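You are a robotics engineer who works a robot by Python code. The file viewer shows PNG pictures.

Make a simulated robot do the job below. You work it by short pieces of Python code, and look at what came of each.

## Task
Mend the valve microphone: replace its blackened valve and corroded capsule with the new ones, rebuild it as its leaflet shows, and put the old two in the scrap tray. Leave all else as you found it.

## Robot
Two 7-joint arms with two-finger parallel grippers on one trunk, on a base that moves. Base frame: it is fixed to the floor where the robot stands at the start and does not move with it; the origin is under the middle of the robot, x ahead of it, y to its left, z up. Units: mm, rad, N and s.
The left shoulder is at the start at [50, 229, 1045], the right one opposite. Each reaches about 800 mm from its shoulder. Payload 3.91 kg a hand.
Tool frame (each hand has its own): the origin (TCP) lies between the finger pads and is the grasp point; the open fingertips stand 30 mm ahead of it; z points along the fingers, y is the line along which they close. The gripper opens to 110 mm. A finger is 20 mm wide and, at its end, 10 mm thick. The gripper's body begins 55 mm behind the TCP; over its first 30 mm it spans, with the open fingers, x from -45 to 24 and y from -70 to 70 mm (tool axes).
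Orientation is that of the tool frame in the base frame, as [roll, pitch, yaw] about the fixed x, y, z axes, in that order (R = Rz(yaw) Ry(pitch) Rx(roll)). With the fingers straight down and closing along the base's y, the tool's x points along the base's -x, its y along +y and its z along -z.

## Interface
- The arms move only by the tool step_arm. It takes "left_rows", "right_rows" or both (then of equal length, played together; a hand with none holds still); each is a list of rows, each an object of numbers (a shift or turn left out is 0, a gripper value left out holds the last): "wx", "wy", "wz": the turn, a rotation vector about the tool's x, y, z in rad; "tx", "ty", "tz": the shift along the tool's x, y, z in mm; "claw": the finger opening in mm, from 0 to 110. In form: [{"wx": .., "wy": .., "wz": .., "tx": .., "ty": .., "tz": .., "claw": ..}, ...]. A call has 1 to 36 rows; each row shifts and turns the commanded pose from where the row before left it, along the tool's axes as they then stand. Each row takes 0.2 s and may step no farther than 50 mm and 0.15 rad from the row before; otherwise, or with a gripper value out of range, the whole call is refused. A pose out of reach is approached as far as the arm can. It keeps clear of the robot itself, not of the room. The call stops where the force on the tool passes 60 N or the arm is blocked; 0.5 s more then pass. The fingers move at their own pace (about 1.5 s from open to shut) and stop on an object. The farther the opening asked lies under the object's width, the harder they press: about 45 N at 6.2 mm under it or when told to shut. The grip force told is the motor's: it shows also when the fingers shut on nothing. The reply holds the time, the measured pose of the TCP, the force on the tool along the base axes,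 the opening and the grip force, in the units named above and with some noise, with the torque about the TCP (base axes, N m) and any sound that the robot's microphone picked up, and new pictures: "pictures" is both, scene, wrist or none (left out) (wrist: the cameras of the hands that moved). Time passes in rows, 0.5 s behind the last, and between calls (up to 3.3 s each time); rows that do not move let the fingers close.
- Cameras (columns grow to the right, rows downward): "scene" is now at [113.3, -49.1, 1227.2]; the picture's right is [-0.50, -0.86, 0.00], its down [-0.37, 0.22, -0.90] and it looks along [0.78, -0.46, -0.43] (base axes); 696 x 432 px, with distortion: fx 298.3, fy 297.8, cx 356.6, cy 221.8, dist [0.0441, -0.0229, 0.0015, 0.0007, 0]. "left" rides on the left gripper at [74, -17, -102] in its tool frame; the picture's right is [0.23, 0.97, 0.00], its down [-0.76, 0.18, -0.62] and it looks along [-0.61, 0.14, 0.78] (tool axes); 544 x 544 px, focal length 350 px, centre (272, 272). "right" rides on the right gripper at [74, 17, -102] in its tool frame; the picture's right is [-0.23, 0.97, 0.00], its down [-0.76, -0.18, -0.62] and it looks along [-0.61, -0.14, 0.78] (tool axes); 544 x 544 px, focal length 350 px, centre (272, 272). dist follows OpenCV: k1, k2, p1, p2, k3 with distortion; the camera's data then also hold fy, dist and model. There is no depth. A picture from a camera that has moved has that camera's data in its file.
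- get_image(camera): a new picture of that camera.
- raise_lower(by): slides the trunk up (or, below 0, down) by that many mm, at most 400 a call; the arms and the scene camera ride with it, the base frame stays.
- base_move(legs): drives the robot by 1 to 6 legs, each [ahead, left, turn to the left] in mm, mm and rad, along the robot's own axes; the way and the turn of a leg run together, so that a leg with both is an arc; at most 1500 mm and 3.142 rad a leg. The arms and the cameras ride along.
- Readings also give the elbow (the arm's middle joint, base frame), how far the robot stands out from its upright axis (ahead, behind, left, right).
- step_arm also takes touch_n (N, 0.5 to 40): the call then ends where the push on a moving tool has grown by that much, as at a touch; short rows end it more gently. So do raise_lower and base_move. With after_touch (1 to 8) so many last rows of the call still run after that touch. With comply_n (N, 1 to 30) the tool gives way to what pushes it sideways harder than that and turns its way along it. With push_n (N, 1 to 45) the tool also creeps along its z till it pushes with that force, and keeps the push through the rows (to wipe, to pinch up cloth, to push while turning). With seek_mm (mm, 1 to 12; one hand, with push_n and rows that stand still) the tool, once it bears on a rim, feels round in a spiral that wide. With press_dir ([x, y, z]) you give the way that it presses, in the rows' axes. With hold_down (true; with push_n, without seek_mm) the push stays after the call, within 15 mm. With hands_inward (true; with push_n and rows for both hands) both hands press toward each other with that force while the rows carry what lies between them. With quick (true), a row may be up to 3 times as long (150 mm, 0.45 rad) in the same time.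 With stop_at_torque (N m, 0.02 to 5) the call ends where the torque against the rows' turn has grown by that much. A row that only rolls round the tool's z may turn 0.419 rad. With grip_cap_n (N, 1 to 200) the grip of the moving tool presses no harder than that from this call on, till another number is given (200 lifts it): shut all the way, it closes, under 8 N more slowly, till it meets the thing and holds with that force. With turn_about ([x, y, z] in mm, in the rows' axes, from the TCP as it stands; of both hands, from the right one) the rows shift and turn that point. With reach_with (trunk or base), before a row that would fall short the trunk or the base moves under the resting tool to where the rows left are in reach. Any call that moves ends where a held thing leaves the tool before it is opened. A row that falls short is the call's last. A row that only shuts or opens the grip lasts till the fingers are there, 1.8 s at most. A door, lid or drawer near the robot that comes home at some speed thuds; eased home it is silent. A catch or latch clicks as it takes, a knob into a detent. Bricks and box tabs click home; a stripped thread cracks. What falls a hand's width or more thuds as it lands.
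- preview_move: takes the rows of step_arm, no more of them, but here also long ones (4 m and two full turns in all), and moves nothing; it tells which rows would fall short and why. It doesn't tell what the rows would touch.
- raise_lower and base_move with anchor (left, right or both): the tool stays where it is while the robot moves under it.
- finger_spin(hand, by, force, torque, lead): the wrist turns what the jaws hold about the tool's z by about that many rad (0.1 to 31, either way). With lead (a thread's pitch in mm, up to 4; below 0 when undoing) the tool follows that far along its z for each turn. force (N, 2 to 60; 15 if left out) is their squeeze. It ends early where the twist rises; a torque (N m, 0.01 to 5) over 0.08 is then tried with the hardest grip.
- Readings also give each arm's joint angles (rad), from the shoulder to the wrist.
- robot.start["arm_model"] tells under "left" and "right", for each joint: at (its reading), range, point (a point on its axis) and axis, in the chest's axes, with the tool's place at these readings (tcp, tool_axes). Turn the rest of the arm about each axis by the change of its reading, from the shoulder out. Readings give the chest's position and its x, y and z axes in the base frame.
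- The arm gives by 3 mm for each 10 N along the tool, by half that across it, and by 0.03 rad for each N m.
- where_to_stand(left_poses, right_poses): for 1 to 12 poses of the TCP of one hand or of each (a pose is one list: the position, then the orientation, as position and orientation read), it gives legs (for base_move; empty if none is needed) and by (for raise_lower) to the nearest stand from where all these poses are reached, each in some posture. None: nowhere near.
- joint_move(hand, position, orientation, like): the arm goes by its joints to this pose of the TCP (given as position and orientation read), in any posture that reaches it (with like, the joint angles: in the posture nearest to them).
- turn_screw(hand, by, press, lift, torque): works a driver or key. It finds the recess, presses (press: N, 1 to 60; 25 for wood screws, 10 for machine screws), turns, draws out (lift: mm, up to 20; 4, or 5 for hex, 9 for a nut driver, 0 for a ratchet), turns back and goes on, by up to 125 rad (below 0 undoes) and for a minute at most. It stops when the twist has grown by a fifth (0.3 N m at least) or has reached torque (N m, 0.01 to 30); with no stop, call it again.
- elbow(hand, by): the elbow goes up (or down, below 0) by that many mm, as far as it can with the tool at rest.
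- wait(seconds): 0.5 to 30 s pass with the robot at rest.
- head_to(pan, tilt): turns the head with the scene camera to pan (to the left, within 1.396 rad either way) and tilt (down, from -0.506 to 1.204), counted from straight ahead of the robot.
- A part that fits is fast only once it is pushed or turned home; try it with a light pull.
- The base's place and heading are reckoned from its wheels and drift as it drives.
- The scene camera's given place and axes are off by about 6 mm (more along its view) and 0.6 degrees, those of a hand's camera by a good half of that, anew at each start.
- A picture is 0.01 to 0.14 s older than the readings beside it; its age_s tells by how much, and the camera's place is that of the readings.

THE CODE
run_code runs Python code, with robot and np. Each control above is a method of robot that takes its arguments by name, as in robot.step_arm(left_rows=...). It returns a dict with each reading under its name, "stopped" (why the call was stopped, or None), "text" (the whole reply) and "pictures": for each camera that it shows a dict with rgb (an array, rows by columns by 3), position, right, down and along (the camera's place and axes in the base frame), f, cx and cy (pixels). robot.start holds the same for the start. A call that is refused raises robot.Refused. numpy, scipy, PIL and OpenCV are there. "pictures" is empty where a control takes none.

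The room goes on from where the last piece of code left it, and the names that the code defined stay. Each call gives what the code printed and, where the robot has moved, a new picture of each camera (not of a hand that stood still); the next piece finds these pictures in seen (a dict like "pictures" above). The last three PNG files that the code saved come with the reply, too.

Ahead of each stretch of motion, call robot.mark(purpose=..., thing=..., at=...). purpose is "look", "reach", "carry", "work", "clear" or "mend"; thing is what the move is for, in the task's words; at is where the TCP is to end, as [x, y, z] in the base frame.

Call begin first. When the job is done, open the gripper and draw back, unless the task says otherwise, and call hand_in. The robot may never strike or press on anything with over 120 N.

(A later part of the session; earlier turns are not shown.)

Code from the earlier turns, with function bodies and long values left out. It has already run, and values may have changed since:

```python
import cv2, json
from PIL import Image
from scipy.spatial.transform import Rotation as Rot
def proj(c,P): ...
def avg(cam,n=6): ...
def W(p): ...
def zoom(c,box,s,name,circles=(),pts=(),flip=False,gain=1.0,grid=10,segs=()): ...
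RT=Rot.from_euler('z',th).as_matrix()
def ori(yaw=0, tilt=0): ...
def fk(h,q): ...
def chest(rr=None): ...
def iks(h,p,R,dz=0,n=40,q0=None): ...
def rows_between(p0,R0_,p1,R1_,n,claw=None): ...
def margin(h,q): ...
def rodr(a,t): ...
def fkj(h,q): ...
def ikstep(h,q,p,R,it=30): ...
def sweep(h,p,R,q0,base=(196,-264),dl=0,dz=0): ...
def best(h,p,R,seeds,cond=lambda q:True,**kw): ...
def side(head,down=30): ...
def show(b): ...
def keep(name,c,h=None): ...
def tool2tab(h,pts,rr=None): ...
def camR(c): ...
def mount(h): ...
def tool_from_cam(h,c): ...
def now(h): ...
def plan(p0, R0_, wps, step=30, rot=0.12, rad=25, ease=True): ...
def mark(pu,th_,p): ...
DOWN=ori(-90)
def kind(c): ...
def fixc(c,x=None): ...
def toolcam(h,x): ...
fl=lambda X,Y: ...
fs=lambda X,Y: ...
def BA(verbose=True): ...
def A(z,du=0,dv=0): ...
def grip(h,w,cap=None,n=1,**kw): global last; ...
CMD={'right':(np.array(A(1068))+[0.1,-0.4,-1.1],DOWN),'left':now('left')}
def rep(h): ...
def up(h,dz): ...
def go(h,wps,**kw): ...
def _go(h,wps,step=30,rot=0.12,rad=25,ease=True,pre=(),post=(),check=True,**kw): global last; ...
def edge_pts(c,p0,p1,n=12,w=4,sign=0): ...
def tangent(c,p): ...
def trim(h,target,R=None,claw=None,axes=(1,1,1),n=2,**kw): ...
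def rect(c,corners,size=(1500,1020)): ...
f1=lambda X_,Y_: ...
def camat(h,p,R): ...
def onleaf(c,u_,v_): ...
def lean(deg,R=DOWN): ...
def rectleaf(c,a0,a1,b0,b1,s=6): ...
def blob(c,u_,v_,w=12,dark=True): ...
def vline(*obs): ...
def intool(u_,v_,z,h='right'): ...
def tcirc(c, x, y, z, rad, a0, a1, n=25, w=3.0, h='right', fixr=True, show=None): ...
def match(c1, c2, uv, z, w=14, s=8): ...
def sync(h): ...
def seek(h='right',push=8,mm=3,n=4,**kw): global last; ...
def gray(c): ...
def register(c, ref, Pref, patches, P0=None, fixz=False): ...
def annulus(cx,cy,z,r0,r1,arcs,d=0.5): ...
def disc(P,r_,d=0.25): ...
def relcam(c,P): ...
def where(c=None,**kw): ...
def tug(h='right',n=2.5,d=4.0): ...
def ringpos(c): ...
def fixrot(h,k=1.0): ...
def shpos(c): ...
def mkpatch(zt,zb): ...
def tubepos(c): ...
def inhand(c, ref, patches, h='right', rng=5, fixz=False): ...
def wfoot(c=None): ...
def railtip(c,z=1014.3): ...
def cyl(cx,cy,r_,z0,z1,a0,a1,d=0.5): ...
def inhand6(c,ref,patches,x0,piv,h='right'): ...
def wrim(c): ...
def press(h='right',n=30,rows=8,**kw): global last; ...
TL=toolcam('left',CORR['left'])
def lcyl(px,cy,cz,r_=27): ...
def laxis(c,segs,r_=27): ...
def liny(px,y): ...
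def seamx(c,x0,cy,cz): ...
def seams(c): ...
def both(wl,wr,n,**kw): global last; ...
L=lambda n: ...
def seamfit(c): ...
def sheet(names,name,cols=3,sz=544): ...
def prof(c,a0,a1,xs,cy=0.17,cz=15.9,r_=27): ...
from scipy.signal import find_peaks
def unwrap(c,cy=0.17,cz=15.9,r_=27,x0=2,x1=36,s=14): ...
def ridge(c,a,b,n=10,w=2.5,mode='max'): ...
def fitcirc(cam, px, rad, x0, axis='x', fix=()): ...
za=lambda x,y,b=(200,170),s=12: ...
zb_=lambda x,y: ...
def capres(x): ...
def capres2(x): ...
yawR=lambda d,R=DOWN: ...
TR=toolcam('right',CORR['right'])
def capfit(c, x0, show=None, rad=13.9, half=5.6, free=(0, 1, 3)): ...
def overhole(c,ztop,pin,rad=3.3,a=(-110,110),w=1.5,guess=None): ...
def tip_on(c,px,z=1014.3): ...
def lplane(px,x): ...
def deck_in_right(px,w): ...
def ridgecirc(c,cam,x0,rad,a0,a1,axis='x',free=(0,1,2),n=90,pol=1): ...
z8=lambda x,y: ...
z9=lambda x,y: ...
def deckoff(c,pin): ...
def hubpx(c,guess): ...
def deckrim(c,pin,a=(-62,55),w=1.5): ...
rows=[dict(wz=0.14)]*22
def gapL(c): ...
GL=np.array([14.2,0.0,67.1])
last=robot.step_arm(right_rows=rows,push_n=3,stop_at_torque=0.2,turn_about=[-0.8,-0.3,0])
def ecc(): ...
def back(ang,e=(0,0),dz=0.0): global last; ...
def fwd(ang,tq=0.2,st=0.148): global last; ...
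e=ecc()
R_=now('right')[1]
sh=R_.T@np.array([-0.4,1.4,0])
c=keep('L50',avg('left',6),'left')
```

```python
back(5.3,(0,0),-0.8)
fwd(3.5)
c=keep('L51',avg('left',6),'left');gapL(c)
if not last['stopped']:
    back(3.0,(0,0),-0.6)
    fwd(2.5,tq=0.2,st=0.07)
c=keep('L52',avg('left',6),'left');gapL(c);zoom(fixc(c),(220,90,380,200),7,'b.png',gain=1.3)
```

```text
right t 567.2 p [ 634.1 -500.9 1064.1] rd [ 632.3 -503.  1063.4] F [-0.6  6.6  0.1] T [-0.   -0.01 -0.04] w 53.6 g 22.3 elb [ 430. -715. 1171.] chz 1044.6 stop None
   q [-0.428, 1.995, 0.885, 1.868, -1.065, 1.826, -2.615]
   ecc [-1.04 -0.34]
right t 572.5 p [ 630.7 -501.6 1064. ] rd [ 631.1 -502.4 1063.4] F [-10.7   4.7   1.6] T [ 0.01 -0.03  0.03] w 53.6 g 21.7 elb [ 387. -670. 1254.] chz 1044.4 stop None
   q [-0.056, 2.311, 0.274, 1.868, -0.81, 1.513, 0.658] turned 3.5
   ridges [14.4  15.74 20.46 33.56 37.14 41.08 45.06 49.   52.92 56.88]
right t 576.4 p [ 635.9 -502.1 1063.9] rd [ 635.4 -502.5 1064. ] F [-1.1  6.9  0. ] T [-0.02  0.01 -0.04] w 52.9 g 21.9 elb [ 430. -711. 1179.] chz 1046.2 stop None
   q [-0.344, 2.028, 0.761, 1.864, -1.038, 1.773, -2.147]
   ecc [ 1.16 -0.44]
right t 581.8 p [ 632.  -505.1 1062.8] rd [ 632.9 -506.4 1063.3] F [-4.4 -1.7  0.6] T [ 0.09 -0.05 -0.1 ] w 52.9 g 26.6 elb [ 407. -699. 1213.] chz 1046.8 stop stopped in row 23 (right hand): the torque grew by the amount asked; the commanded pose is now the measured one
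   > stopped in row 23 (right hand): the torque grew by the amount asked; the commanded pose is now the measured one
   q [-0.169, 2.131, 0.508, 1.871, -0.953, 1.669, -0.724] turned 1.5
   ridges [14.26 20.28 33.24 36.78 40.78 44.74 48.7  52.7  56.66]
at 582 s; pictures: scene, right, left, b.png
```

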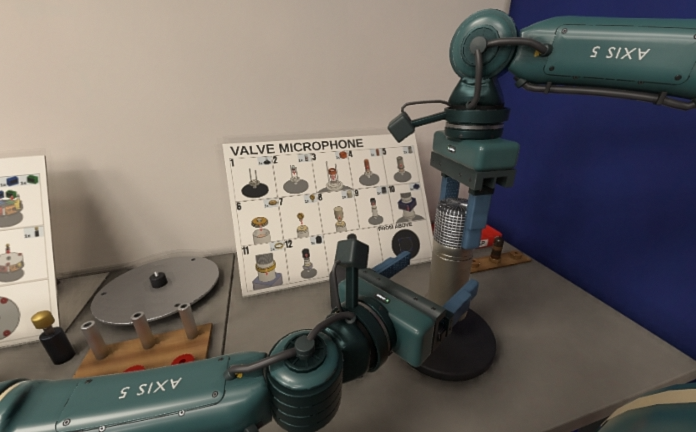

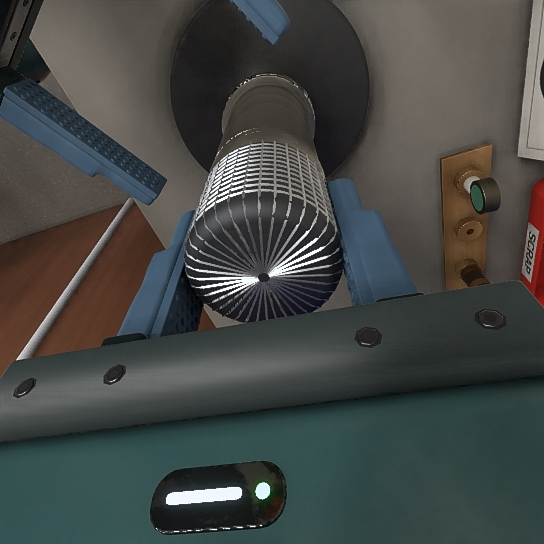

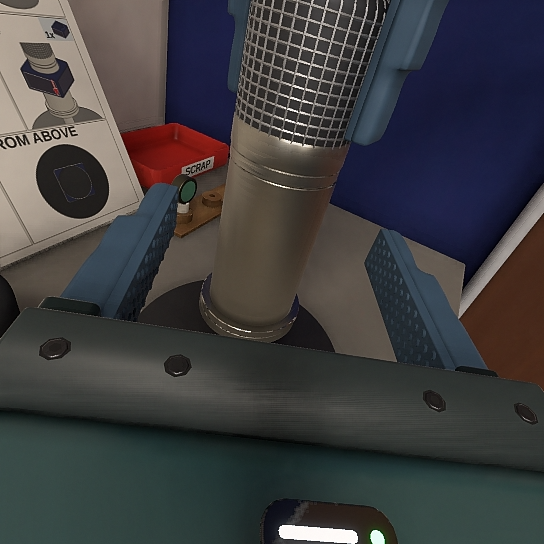

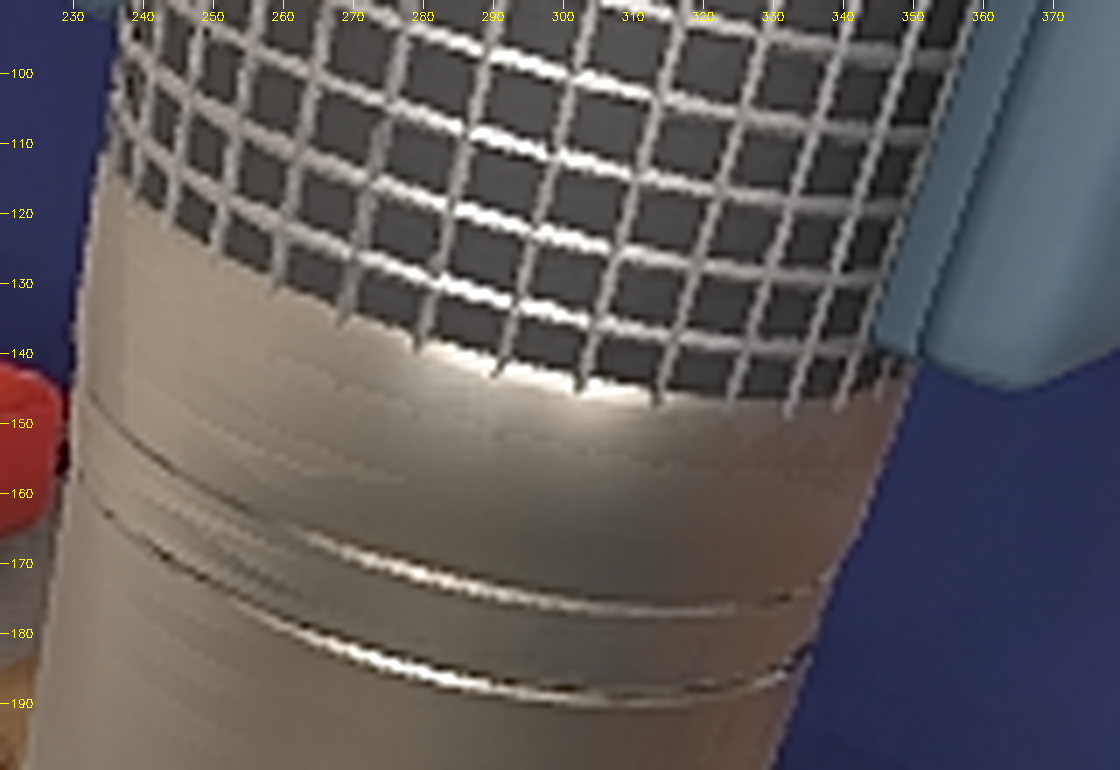

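```python
p,R=now('right');print(p,np.degrees(Rot.from_matrix(R@DOWN.T).as_rotvec()).round(2))
c=keep('R122',avg('right',4),'right');e=ecc()
d=deckrim(c,np.array([0,0,49.0]),w=2.0)
wfoot(c)
zoom(fixc(c),(170,60,370,330),4,'a.png',gain=1.3,circles=[(632,-502,1015.1,26.6)],pts=[(632,-502,1078.5)])
a=zoom(fixc(L('L45')),(180,250,350,360),5,'b.png',gain=1.5);b=zoom(fixc(L('L52')),(180,250,350,360),5,'b.png',gain=1.5);Image.fromarray(np.vstack([a,b])).save('b.png')
```

```text
[ 631.976 -505.119 1062.799] [-0.29  0.08 -4.58]
   ecc [ 2.12 -0.66]
   deck [0.12 5.87 0.65] 47.9 move [1.12 5.81 1.02]
   foot: [ 631.3 -506.3 1063. ] [0.92 0.5 ] rep [ 632.4 -505.7 1063. ] cmd [ 632.4 -505.7 1063. ]
at 582 s; pictures: a.png, b.png
```

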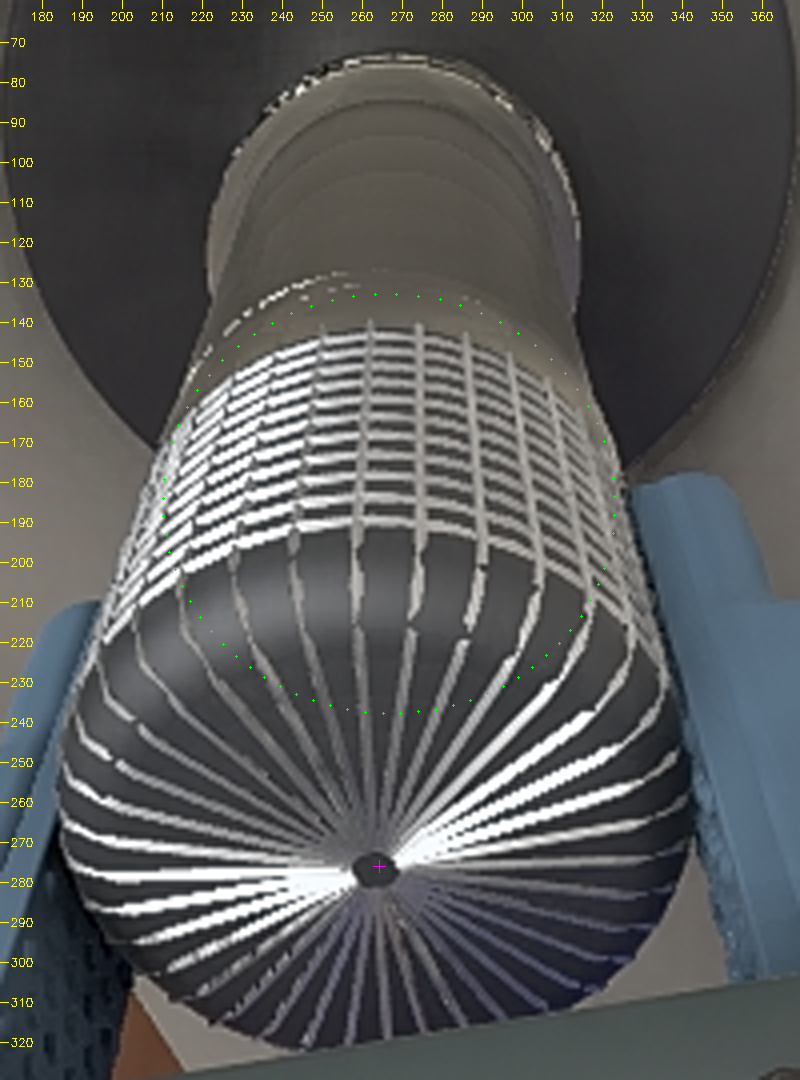

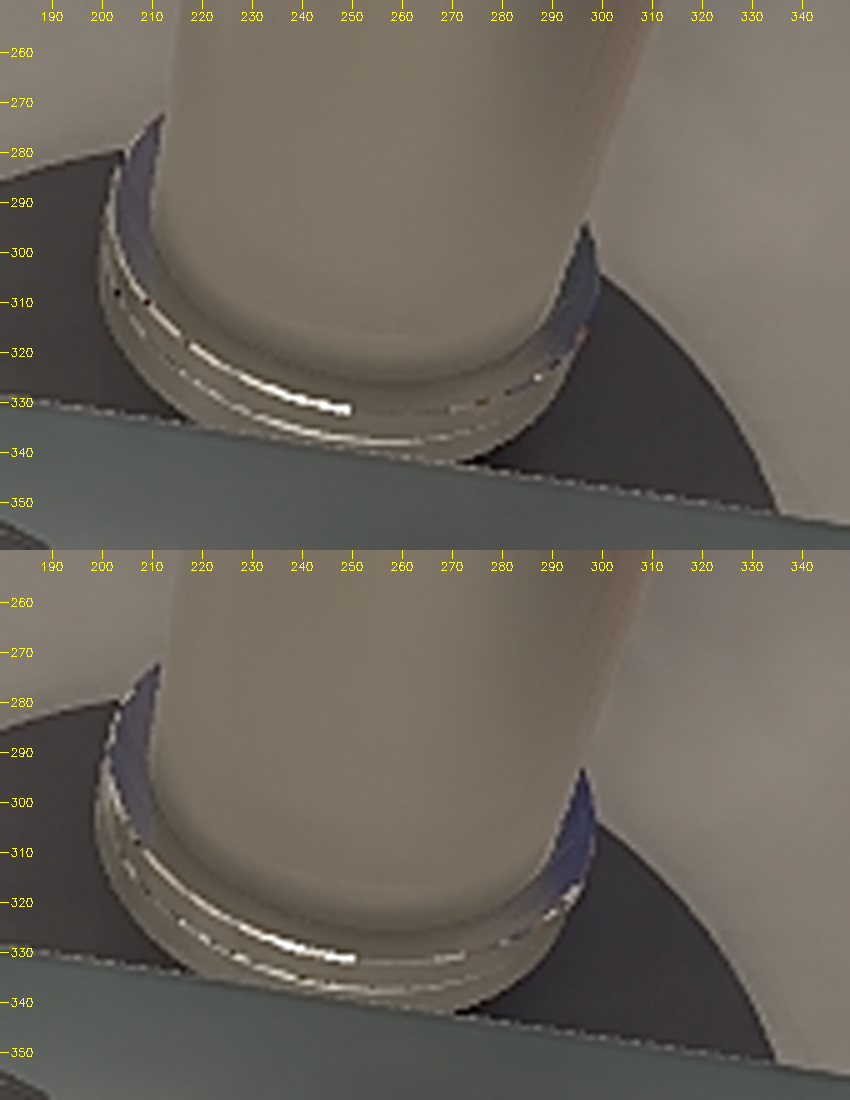

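```python
mark('work','grille',CMD['right'][0])
R0=now('right')[1];sh=R0.T@np.array([-0.7,-0.2,0])
last=robot.step_arm(right_rows=[dict(tx=float(sh[0]),ty=float(sh[1]))]+[dict(wz=0.008)]*16+[{},{}],stop_at_torque=0.28,turn_about=[3.8,-0.2,0]);rep('right');sync('right')
print('turned',np.degrees(Rot.from_matrix(R0.T@now('right')[1]).as_rotvec()).round(2))
c=keep('L53',avg('left',6),'left');gapL(c)
def wires(c):
    g_=gray(c).astype(np.float32);a_=np.arange(-40,40,0.05);pr=0
    for x_ in (38.8,42.8,46.7,50.7):
        q=proj(TL,np.stack([np.full_like(a_,x_),GL[1]+27*np.sin(np.radians(a_)),GL[2]-27*np.cos(np.radians(a_))],1)).astype(np.float32);pr=pr+cv2.remap(g_,q[None,:,0],q[None,:,1],cv2.INTER_CUBIC)[0]
    pk,_=find_peaks(pr,prominence=100);print('   wires',a_[pk].round(1))
wires(L('L52'));wires(c)
```

```text
right t 586.5 p [ 631.8 -506.  1061.1] rd [ 632.  -505.9 1063.3] F [-0.2  0.1  0.1] T [ 0.01 -0.04  0.24] w 53.0 g 26.5 elb [ 406. -703. 1216.] chz 1046.8 stop None
turned [0.04 0.16 6.79]
   ridges [14.36 20.38 33.36 36.86 40.86 44.82 48.82 52.78 56.78]
   wires [-36.8 -26.3 -16.2  -6.2   3.8  13.6  23.4  32.9]
   wires [-32.2 -22.1 -12.   -2.    7.9  17.7  27.6]
at 587 s; pictures: scene, right, left
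```

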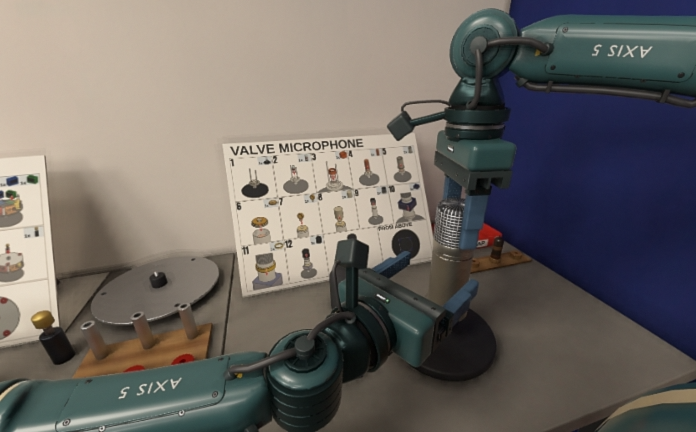

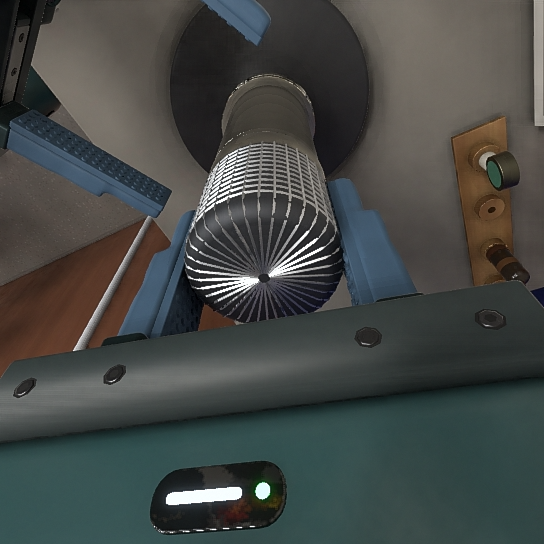

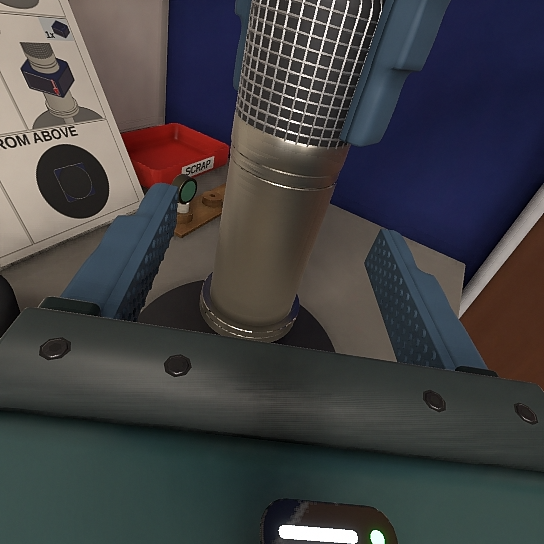

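```python
c2=keep('L54',avg('left',16),'left');r2=keep('R123',avg('right',16),'right')
a=zoom(fixc(L('L52')),(130,255,350,360),6,'b.png',gain=1.8);b=zoom(fixc(c2),(130,255,350,360),6,'b.png',gain=1.8);Image.fromarray(np.vstack([a,b])).save('b.png')
def footmap(c,z=858,R_=85,s=5):
    uu,vv=np.meshgrid(np.arange(-R_,R_,1/s),np.arange(R_,-R_,-1/s));P=np.stack([632+uu,-501.5+vv,np.full_like(uu,z)],-1).reshape(-1,3)
    q=proj(fixc(c),P@RT.T).reshape(*uu.shape,2).astype(np.float32);g=cv2.remap(gray(c).astype(np.float32),q[...,0],q[...,1],cv2.INTER_CUBIC)
    hp=cv2.GaussianBlur(g,(0,0),3)-cv2.GaussianBlur(g,(0,0),18);return np.clip(128+hp*40,0,255).astype(np.uint8)
Image.fromarray(np.hstack([footmap(L('R122')),footmap(r2)])).save('a.png')
```

```text
at 587 s; pictures: b.png, a.png
```

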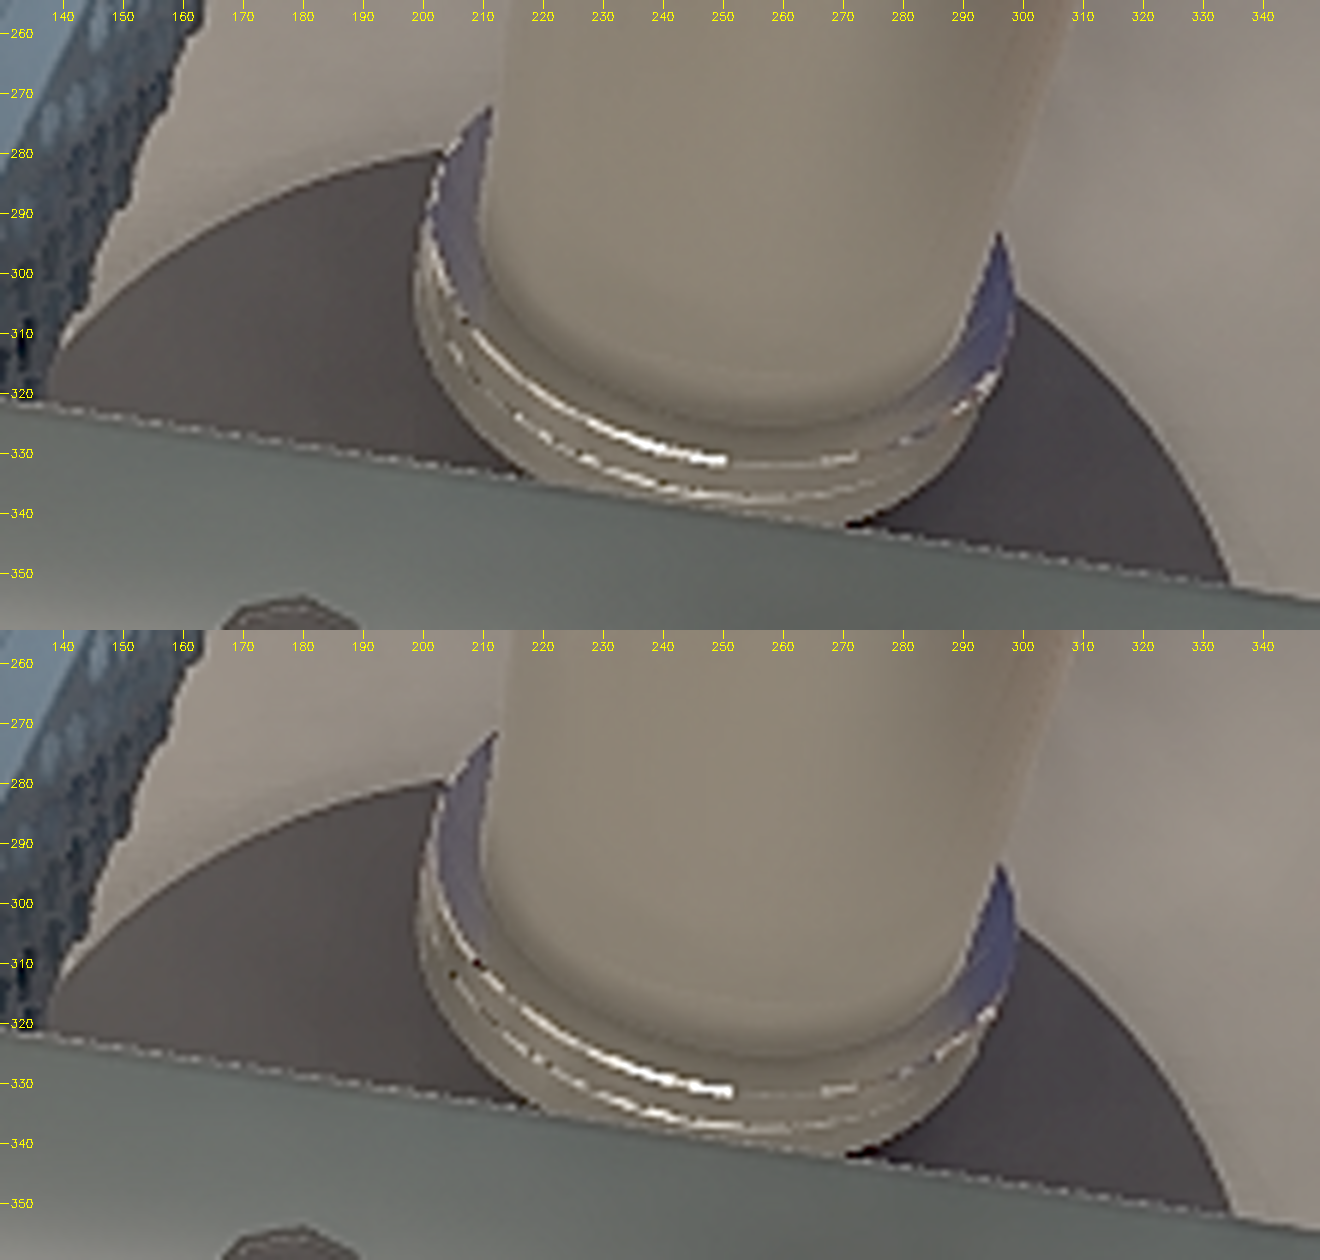

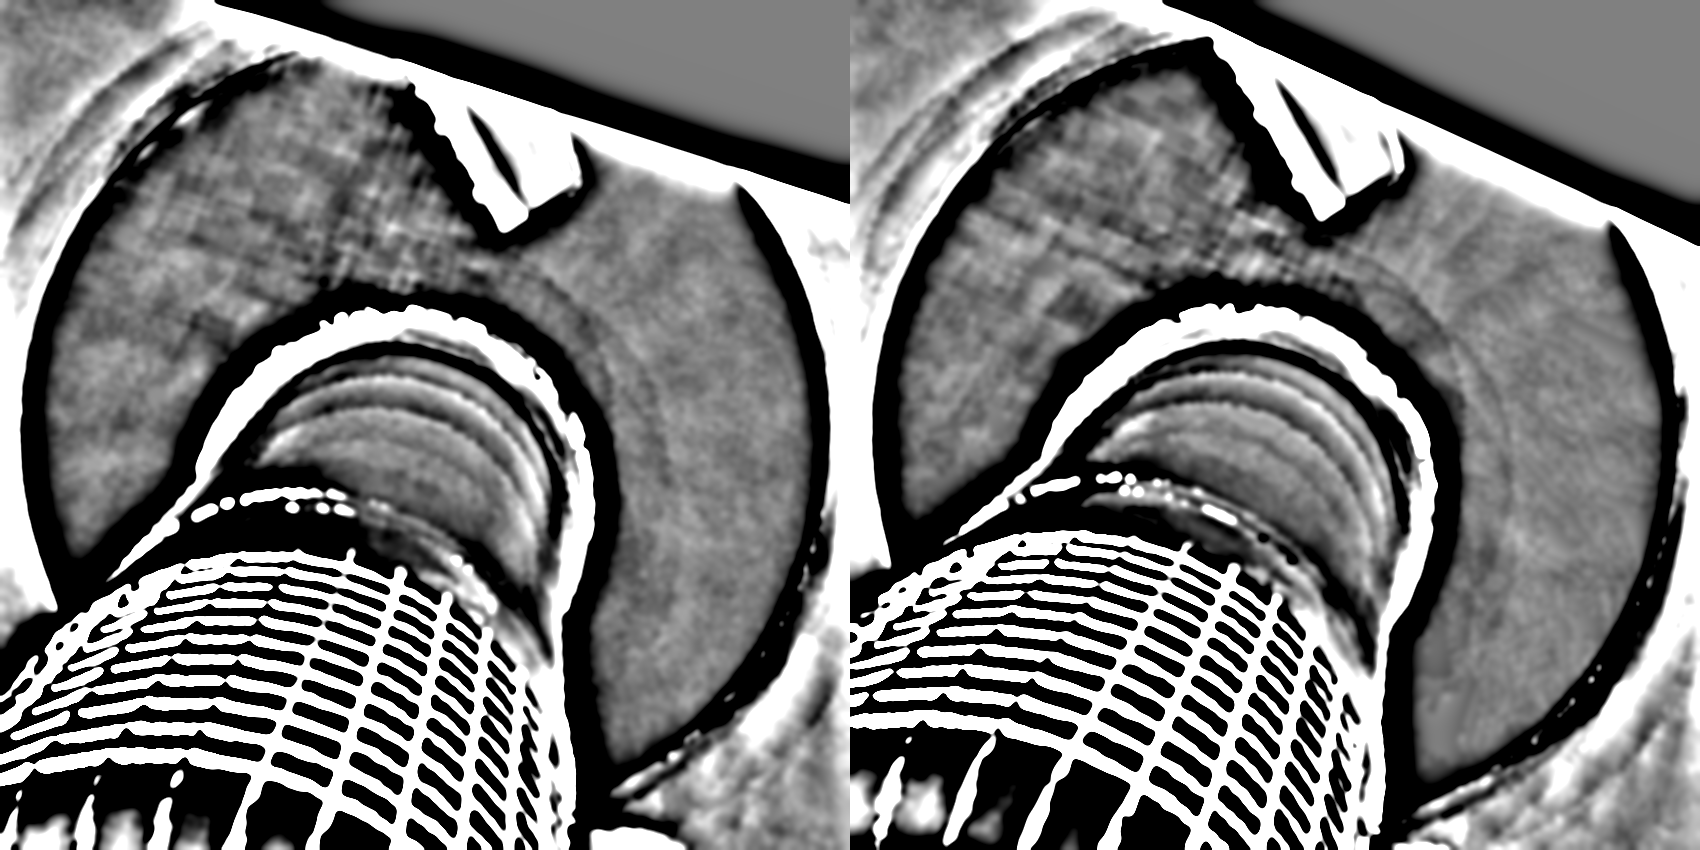

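```python
def polar(c,r0,r1,a0,a1,z=858,cen=(632,-501.5),s1=1.0,s2=5.0):
    aa,rr=np.meshgrid(np.radians(np.arange(a0,a1,0.25)),np.arange(r0,r1,0.25));P=np.stack([cen[0]+rr*np.cos(aa),cen[1]+rr*np.sin(aa),np.full_like(aa,z)],-1).reshape(-1,3)
    q=proj(fixc(c),P@RT.T).reshape(*aa.shape,2).astype(np.float32);g=np.log(cv2.remap(gray(c).astype(np.float32),q[...,0],q[...,1],cv2.INTER_CUBIC).clip(3,None))
    return cv2.GaussianBlur(g,(0,0),s1*4)-cv2.GaussianBlur(g,(0,0),s2*4)
def rotcorr(a,b,m=48):
    out=[]
    A_=a[16:-16,m+10:-m-10];A_=(A_-A_.mean())/A_.std()
    for s in range(-m,m+1,4):
        B_=b[16:-16,m+10+s:b.shape[1]-m-10+s];out.append(((B_-B_.mean())/B_.std()*A_).mean())
    return np.array(out).round(2)
print(np.arange(-12,13))
for n1,n2 in(('R121','R122'),('R121','R123'),('R122','R123'),('R101','R123'),('R114','R121')):
    print(n1,n2,rotcorr(polar(L(n1),48,72,112,205),polar(L(n2),48,72,112,205)))
Image.fromarray(np.vstack([np.clip(128+polar(L(n),48,72,112,205)*4000,0,255).astype(np.uint8) for n in('R101','R114','R121','R122','R123')])).resize((372*3,96*5*3)).save('a.png')
```

```text
[-12 -11 -10  -9  -8  -7  -6  -5  -4  -3  -2  -1   0   1   2   3   4   5   6   7   8   9  10  11  12]
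R121 R122 [-0.16 -0.19 -0.2  -0.17 -0.13 -0.07  0.01  0.1   0.2   0.3   0.41  0.49  0.5   0.43  0.3   0.14  0.   -0.08 -0.13 -0.16 -0.18 -0.19 -0.18 -0.15 -0.09]
R121 R123 [-0.08 -0.05 -0.01  0.05  0.11  0.16  0.19  0.2   0.19  0.17  0.12  0.05 -0.04 -0.12 -0.17 -0.2  -0.2  -0.19 -0.16 -0.11 -0.05  0.03  0.1   0.16  0.18]
R122 R123 [-0.18 -0.13 -0.06  0.02  0.07  0.12  0.16  0.2   0.25  0.28  0.3   0.29  0.23  0.14  0.04 -0.04 -0.09 -0.12 -0.14 -0.14 -0.1  -0.04  0.05  0.12  0.15]
R101 R123 [ 0.07  0.04 -0.01 -0.07 -0.11 -0.12 -0.1  -0.07 -0.05 -0.04 -0.06 -0.09 -0.13 -0.17 -0.19 -0.2  -0.18 -0.14 -0.06  0.04  0.12  0.16  0.17  0.18  0.19]
R114 R121 [ 0.06  0.11  0.12  0.11  0.08  0.05  0.02  0.01  0.02  0.03  0.03  0.03  0.03  0.04  0.06  0.07  0.04 -0.02 -0.08 -0.14 -0.17 -0.16 -0.14 -0.1  -0.06]
at 587 s; pictures: a.png
```

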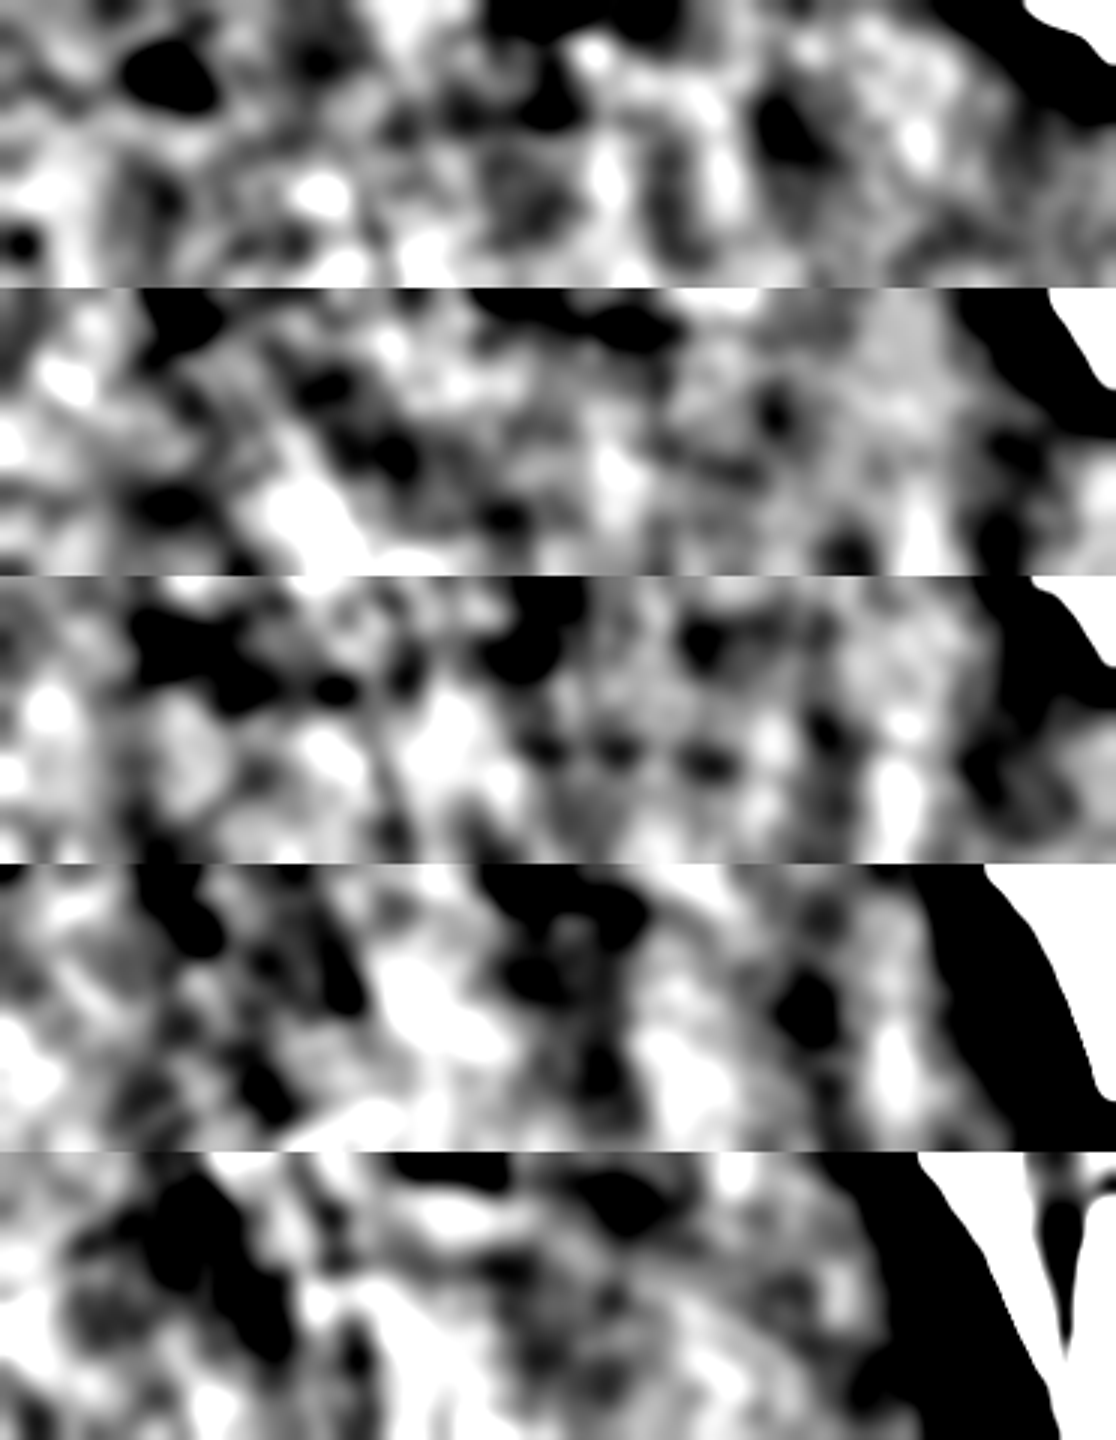

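```python
R0=now('right')[1]
last=robot.step_arm(right_rows=[dict(wz=0.007)]*10+[{},{}],stop_at_torque=0.1,turn_about=[3.8,-0.2,0]);rep('right');sync('right')
print('turned',np.degrees(Rot.from_matrix(R0.T@now('right')[1]).as_rotvec()).round(2))
c=keep('L55',avg('left',6),'left');gapL(c);wires(c)
```

```text
right t 589.0 p [ 630.7 -505.8 1063.9] rd [ 631.7 -506.1 1063.3] F [-0.7 -2.7 -0.5] T [ 0.   -0.07  0.26] w 52.9 g 26.0 elb [ 398. -697. 1220.] chz 1046.7 stop None
turned [-0.03 -0.    3.85]
   ridges [14.32 20.34 33.34 36.88 40.88 44.86 48.86 52.84 56.84]
   wires [-36.  -25.9 -15.8  -5.7   4.1  14.1  23.8]
at 589 s; pictures: scene, right, left
```

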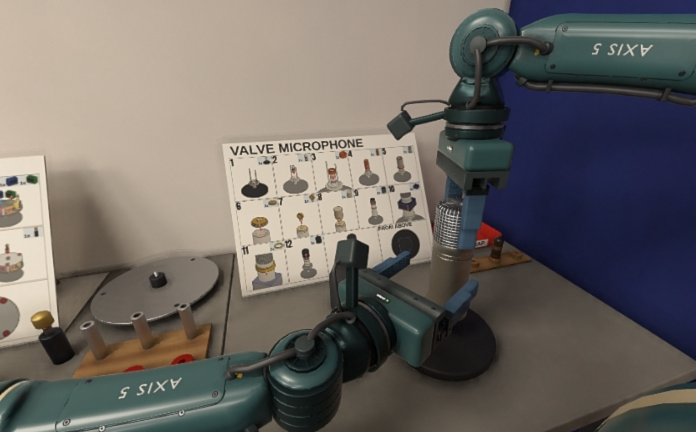

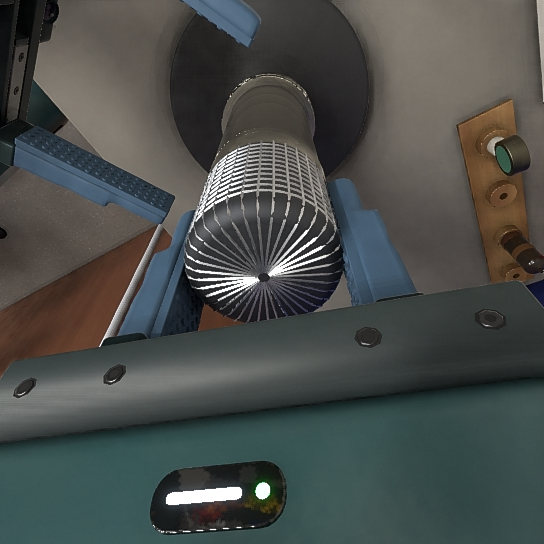

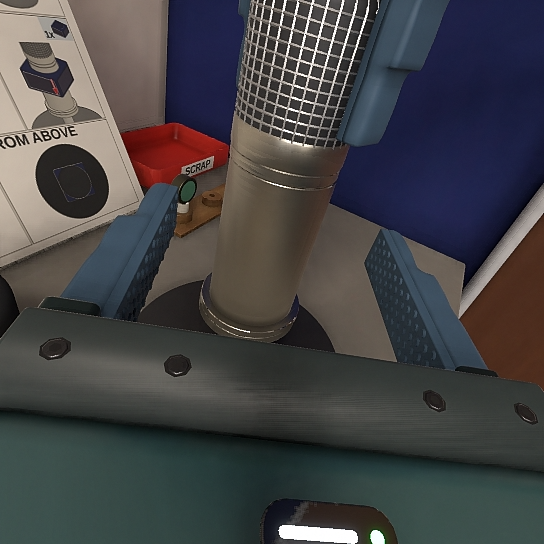

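```python
c3=keep('L56',avg('left',16),'left');r3=keep('R124',avg('right',16),'right')
def outline(c,a0,a1,z=858,r0=77,cen=(632,-501.5),w=6,st=0.25):
    aa,rr=np.meshgrid(np.radians(np.arange(a0,a1,st)),np.arange(r0-w,r0+w,0.1));P=np.stack([cen[0]+rr*np.cos(aa),cen[1]+rr*np.sin(aa),np.full_like(aa,z)],-1).reshape(-1,3)
    q=proj(fixc(c),P@RT.T).reshape(*aa.shape,2).astype(np.float32);g=cv2.remap(cv2.GaussianBlur(gray(c).astype(np.float32),(0,0),0.8),q[...,0],q[...,1],cv2.INTER_CUBIC)
    lo=g[:12].mean(0);hi=g[-12:].mean(0);d=np.gradient(g,axis=0).clip(0,None)**3
    r=(d*rr).sum(0)/d.sum(0);a=np.arange(a0,a1,st);return a,r,g
ims=[]
for n in('L45','L52','L54','L56'):
    a,r,g=outline(L(n),-130,10,r0=78,w=10);ims.append(g)
Image.fromarray(np.clip(np.vstack(ims)*1.8,0,255).astype(np.uint8)).resize((1120,800)).save('a.png')
ims=[]
for n in('R114','R121','R122','R123','R124'):
    a,r,g=outline(L(n),-60,220,r0=78,w=8);ims.append(g)
Image.fromarray(np.clip(np.vstack(ims)*1.8,0,255).astype(np.uint8)).save('b.png')
```

```text
code190:6: RuntimeWarning: invalid value encountered in divide
  r=(d*rr).sum(0)/d.sum(0);a=np.arange(a0,a1,st);return a,r,g
at 589 s; pictures: a.png, b.png
```

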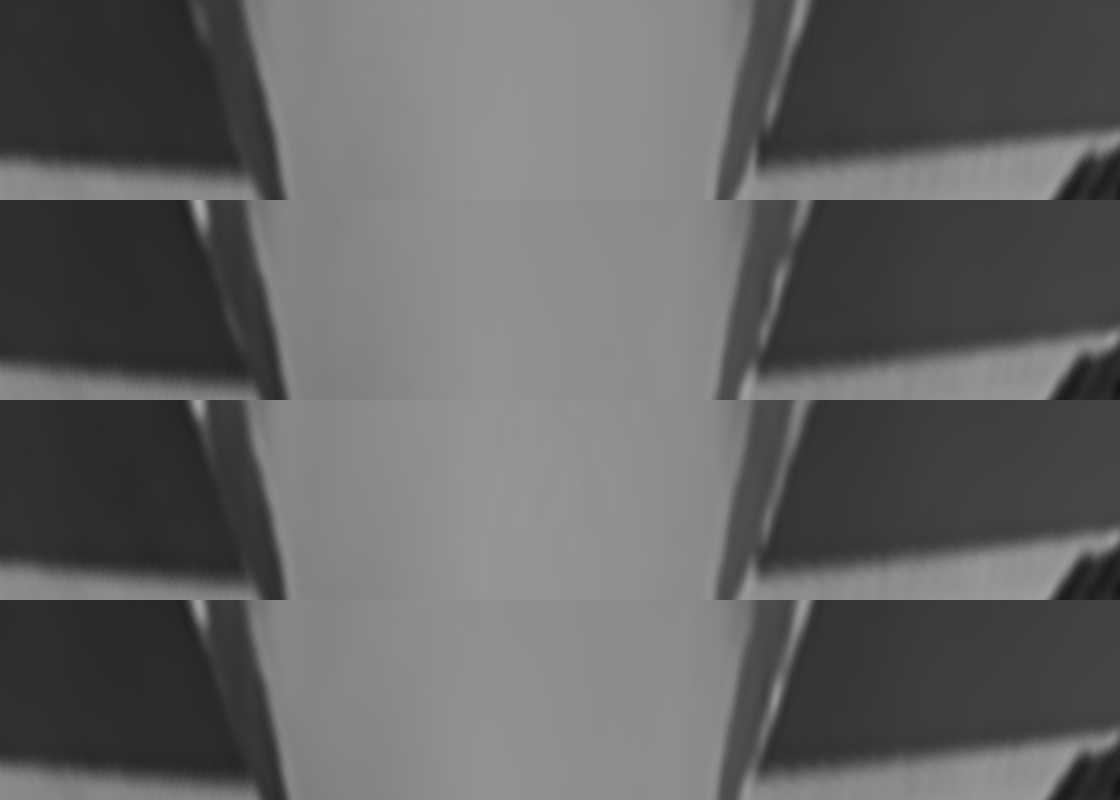

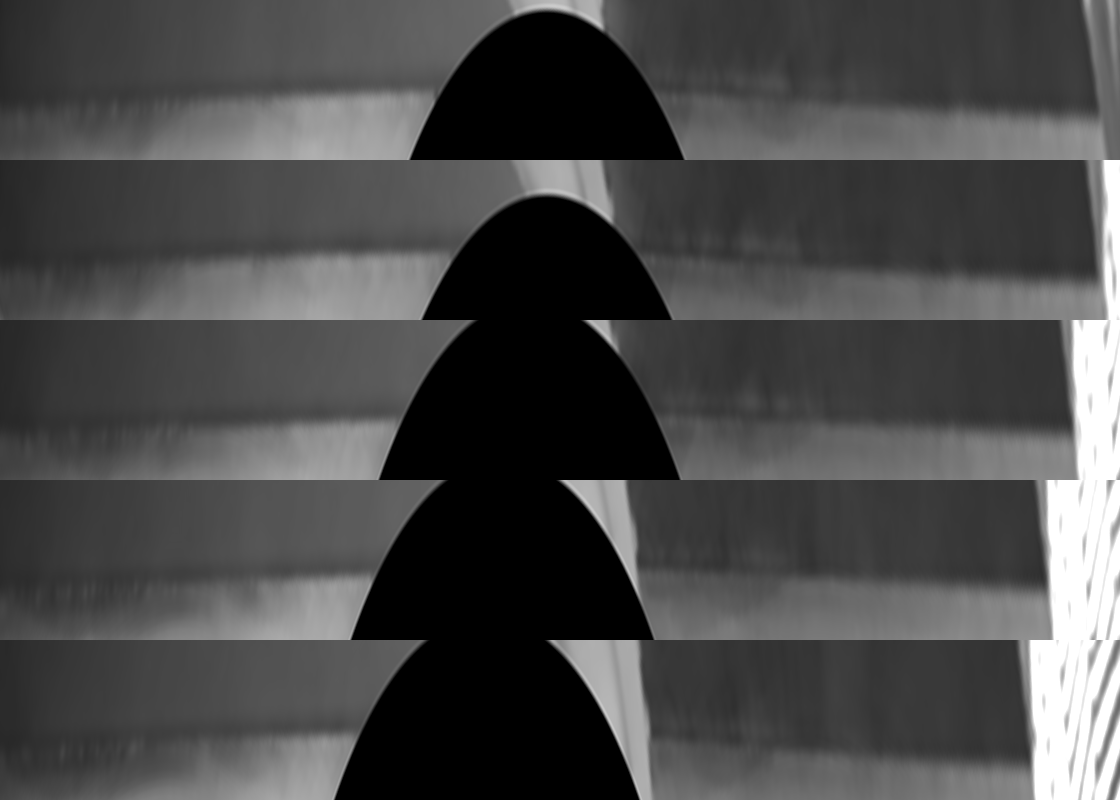

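```python
import warnings;warnings.filterwarnings('ignore')
def resid(n,segs,**kw):
    A_=[];R_=[]
    for a0,a1 in segs:
        a,r,g=outline(L(n),a0,a1,**kw);r=r-np.polyval(np.polyfit(a-a.mean(),r,3),a-a.mean());A_.append(a);R_.append(r)
    return np.concatenate(A_),np.concatenate(R_)
def spec(a,r,N): z=(r*np.exp(-1j*N*np.radians(a))).mean()*2;return abs(z),(-np.degrees(np.angle(z))/N)%(360/N)
Ns=[24,32,36,40,48,56,60,64,72,80,96,128]
print(Ns)
for n in('L33','L45','L49','L50','L51','L52','L54','L56'):
    a,r=resid(n,[(-130,-101),(-32,2)],r0=83,w=5);print(n,r.std().round(3),[round(spec(a,r,N)[0],3) for N in Ns],[round(spec(a,r,N)[1],1) for N in (48,64,72,96)])
for n in('R101','R114','R121','R122','R123','R124'):
    a,r=resid(n,[(-10,25),(145,195)],r0=80,w=4);print(n,r.std().round(3),[round(spec(a,r,N)[0],3) for N in Ns],[round(spec(a,r,N)[1],1) for N in (48,64,72,96)])
```

```text
[24, 32, 36, 40, 48, 56, 60, 64, 72, 80, 96, 128]
L33 0.06 [np.float64(0.002), np.float64(0.011), np.float64(0.001), np.float64(0.009), np.float64(0.025), np.float64(0.01), np.float64(0.007), np.float64(0.026), np.float64(0.028), np.float64(0.012), np.float64(0.003), np.float64(0.017)] [np.float64(5.2), np.float64(4.8), np.float64(1.8), np.float64(2.4)]
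L45 0.061 [np.float64(0.005), np.float64(0.004), np.float64(0.003), np.float64(0.019), np.float64(0.023), np.float64(0.021), np.float64(0.014), np.float64(0.026), np.float64(0.027), np.float64(0.003), np.float64(0.007), np.float64(0.014)] [np.float64(4.8), np.float64(3.9), np.float64(0.9), np.float64(1.2)]
L49 0.062 [np.float64(0.004), np.float64(0.011), np.float64(0.014), np.float64(0.016), np.float64(0.025), np.float64(0.018), np.float64(0.012), np.float64(0.006), np.float64(0.023), np.float64(0.01), np.float64(0.008), np.float64(0.014)] [np.float64(4.6), np.float64(2.4), np.float64(0.9), np.float64(2.0)]
L50 0.061 [np.float64(0.01), np.float64(0.011), np.float64(0.011), np.float64(0.011), np.float64(0.005), np.float64(0.014), np.float64(0.017), np.float64(0.009), np.float64(0.022), np.float64(0.023), np.float64(0.001), np.float64(0.002)] [np.float64(2.5), np.float64(1.7), np.float64(1.4), np.float64(2.1)]
L51 0.057 [np.float64(0.004), np.float64(0.017), np.float64(0.016), np.float64(0.012), np.float64(0.011), np.float64(0.015), np.float64(0.011), np.float64(0.009), np.float64(0.005), np.float64(0.011), np.float64(0.012), np.float64(0.014)] [np.float64(3.9), np.float64(0.8), np.float64(1.5), np.float64(0.1)]
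L52 0.057 [np.float64(0.013), np.float64(0.012), np.float64(0.013), np.float64(0.01), np.float64(0.006), np.float64(0.016), np.float64(0.018), np.float64(0.003), np.float64(0.033), np.float64(0.019), np.float64(0.004), np.float64(0.007)] [np.float64(5.6), np.float64(1.2), np.float64(1.4), np.float64(3.0)]
L54 0.058 [np.float64(0.009), np.float64(0.005), np.float64(0.013), np.float64(0.016), np.float64(0.02), np.float64(0.013), np.float64(0.007), np.float64(0.015), np.float64(0.026), np.float64(0.011), np.float64(0.004), np.float64(0.01)] [np.float64(4.9), np.float64(4.0), np.float64(0.9), np.float64(1.3)]
L56 0.059 [np.float64(0.009), np.float64(0.007), np.float64(0.014), np.float64(0.013), np.float64(0.004), np.float64(0.013), np.float64(0.016), np.float64(0.005), np.float64(0.022), np.float64(0.008), np.float64(0.009), np.float64(0.013)] [np.float64(4.9), np.float64(1.6), np.float64(1.2), np.float64(3.2)]
R101 0.064 [np.float64(0.035), np.float64(0.013), np.float64(0.005), np.float64(0.011), np.float64(0.029), np.float64(0.013), np.float64(0.012), np.float64(0.015), np.float64(0.009), np.float64(0.01), np.float64(0.007), np.float64(0.006)] [np.float64(6.7), np.float64(2.5), np.float64(1.3), np.float64(0.8)]
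R114 0.084 [np.float64(0.04), np.float64(0.015), np.float64(0.028), np.float64(0.021), np.float64(0.026), np.float64(0.023), np.float64(0.011), np.float64(0.022), np.float64(0.011), np.float64(0.02), np.float64(0.007), np.float64(0.013)] [np.float64(5.8), np.float64(1.6), np.float64(1.0), np.float64(1.9)]
R121 0.071 [np.float64(0.025), np.float64(0.022), np.float64(0.021), np.float64(0.024), np.float64(0.013), np.float64(0.028), np.float64(0.016), np.float64(0.016), np.float64(0.005), np.float64(0.003), np.float64(0.008), np.float64(0.005)] [np.float64(3.3), np.float64(1.1), np.float64(4.7), np.float64(2.3)]
R122 0.057 [np.float64(0.01), np.float64(0.013), np.float64(0.022), np.float64(0.02), np.float64(0.003), np.float64(0.013), np.float64(0.021), np.float64(0.002), np.float64(0.012), np.float64(0.016), np.float64(0.005), np.float64(0.008)] [np.float64(3.4), np.float64(4.4), np.float64(4.8), np.float64(1.5)]
R123 0.277 [np.float64(0.166), np.float64(0.129), np.float64(0.134), np.float64(0.115), np.float64(0.049), np.float64(0.065), np.float64(0.068), np.float64(0.061), np.float64(0.042), np.float64(0.005), np.float64(0.004), np.float64(0.013)] [np.float64(1.9), np.float64(2.6), np.float64(2.0), np.float64(0.7)]
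R124 0.202 [np.float64(0.088), np.float64(0.088), np.float64(0.079), np.float64(0.04), np.float64(0.033), np.float64(0.035), np.float64(0.007), np.float64(0.012), np.float64(0.032), np.float64(0.044), np.float64(0.022), np.float64(0.007)] [np.float64(3.8), np.float64(5.3), np.float64(4.1), np.float64(3.6)]
at 589 s; pictures: none, as the robot has not moved
```

```python
last=robot.step_arm(right_rows=[dict(wz=-0.007)]+[dict(tz=-0.5)]*9,touch_n=3.5);rep('right');sync('right')
c=keep('L57',avg('left',6),'left');gapL(c);wires(c)
```

```text
right t 590.9 p [ 630.7 -505.9 1063.9] rd [ 631.7 -506.1 1063.3] F [-0.7 -0.2 -0.3] T [-0.01 -0.03  0.05] w 52.9 g 26.0 elb [ 402. -695. 1219.] chz 1046.8 stop stopped in row 7 (right hand): the force on the tool changed by as much as was asked; the commanded pose now lies on the row's line, as far along as the tool got
   > stopped in row 7 (right hand): the force on the tool changed by as much as was asked; the commanded pose now lies on the row's line, as far along as the tool got
   ridges [14.3  20.32 33.32 36.84 40.82 44.82 46.06 48.78 52.76 56.76]
   wires [-35.5 -25.3 -15.3  -5.2   4.7  14.4  24.2]
at 591 s; pictures: scene, left
```

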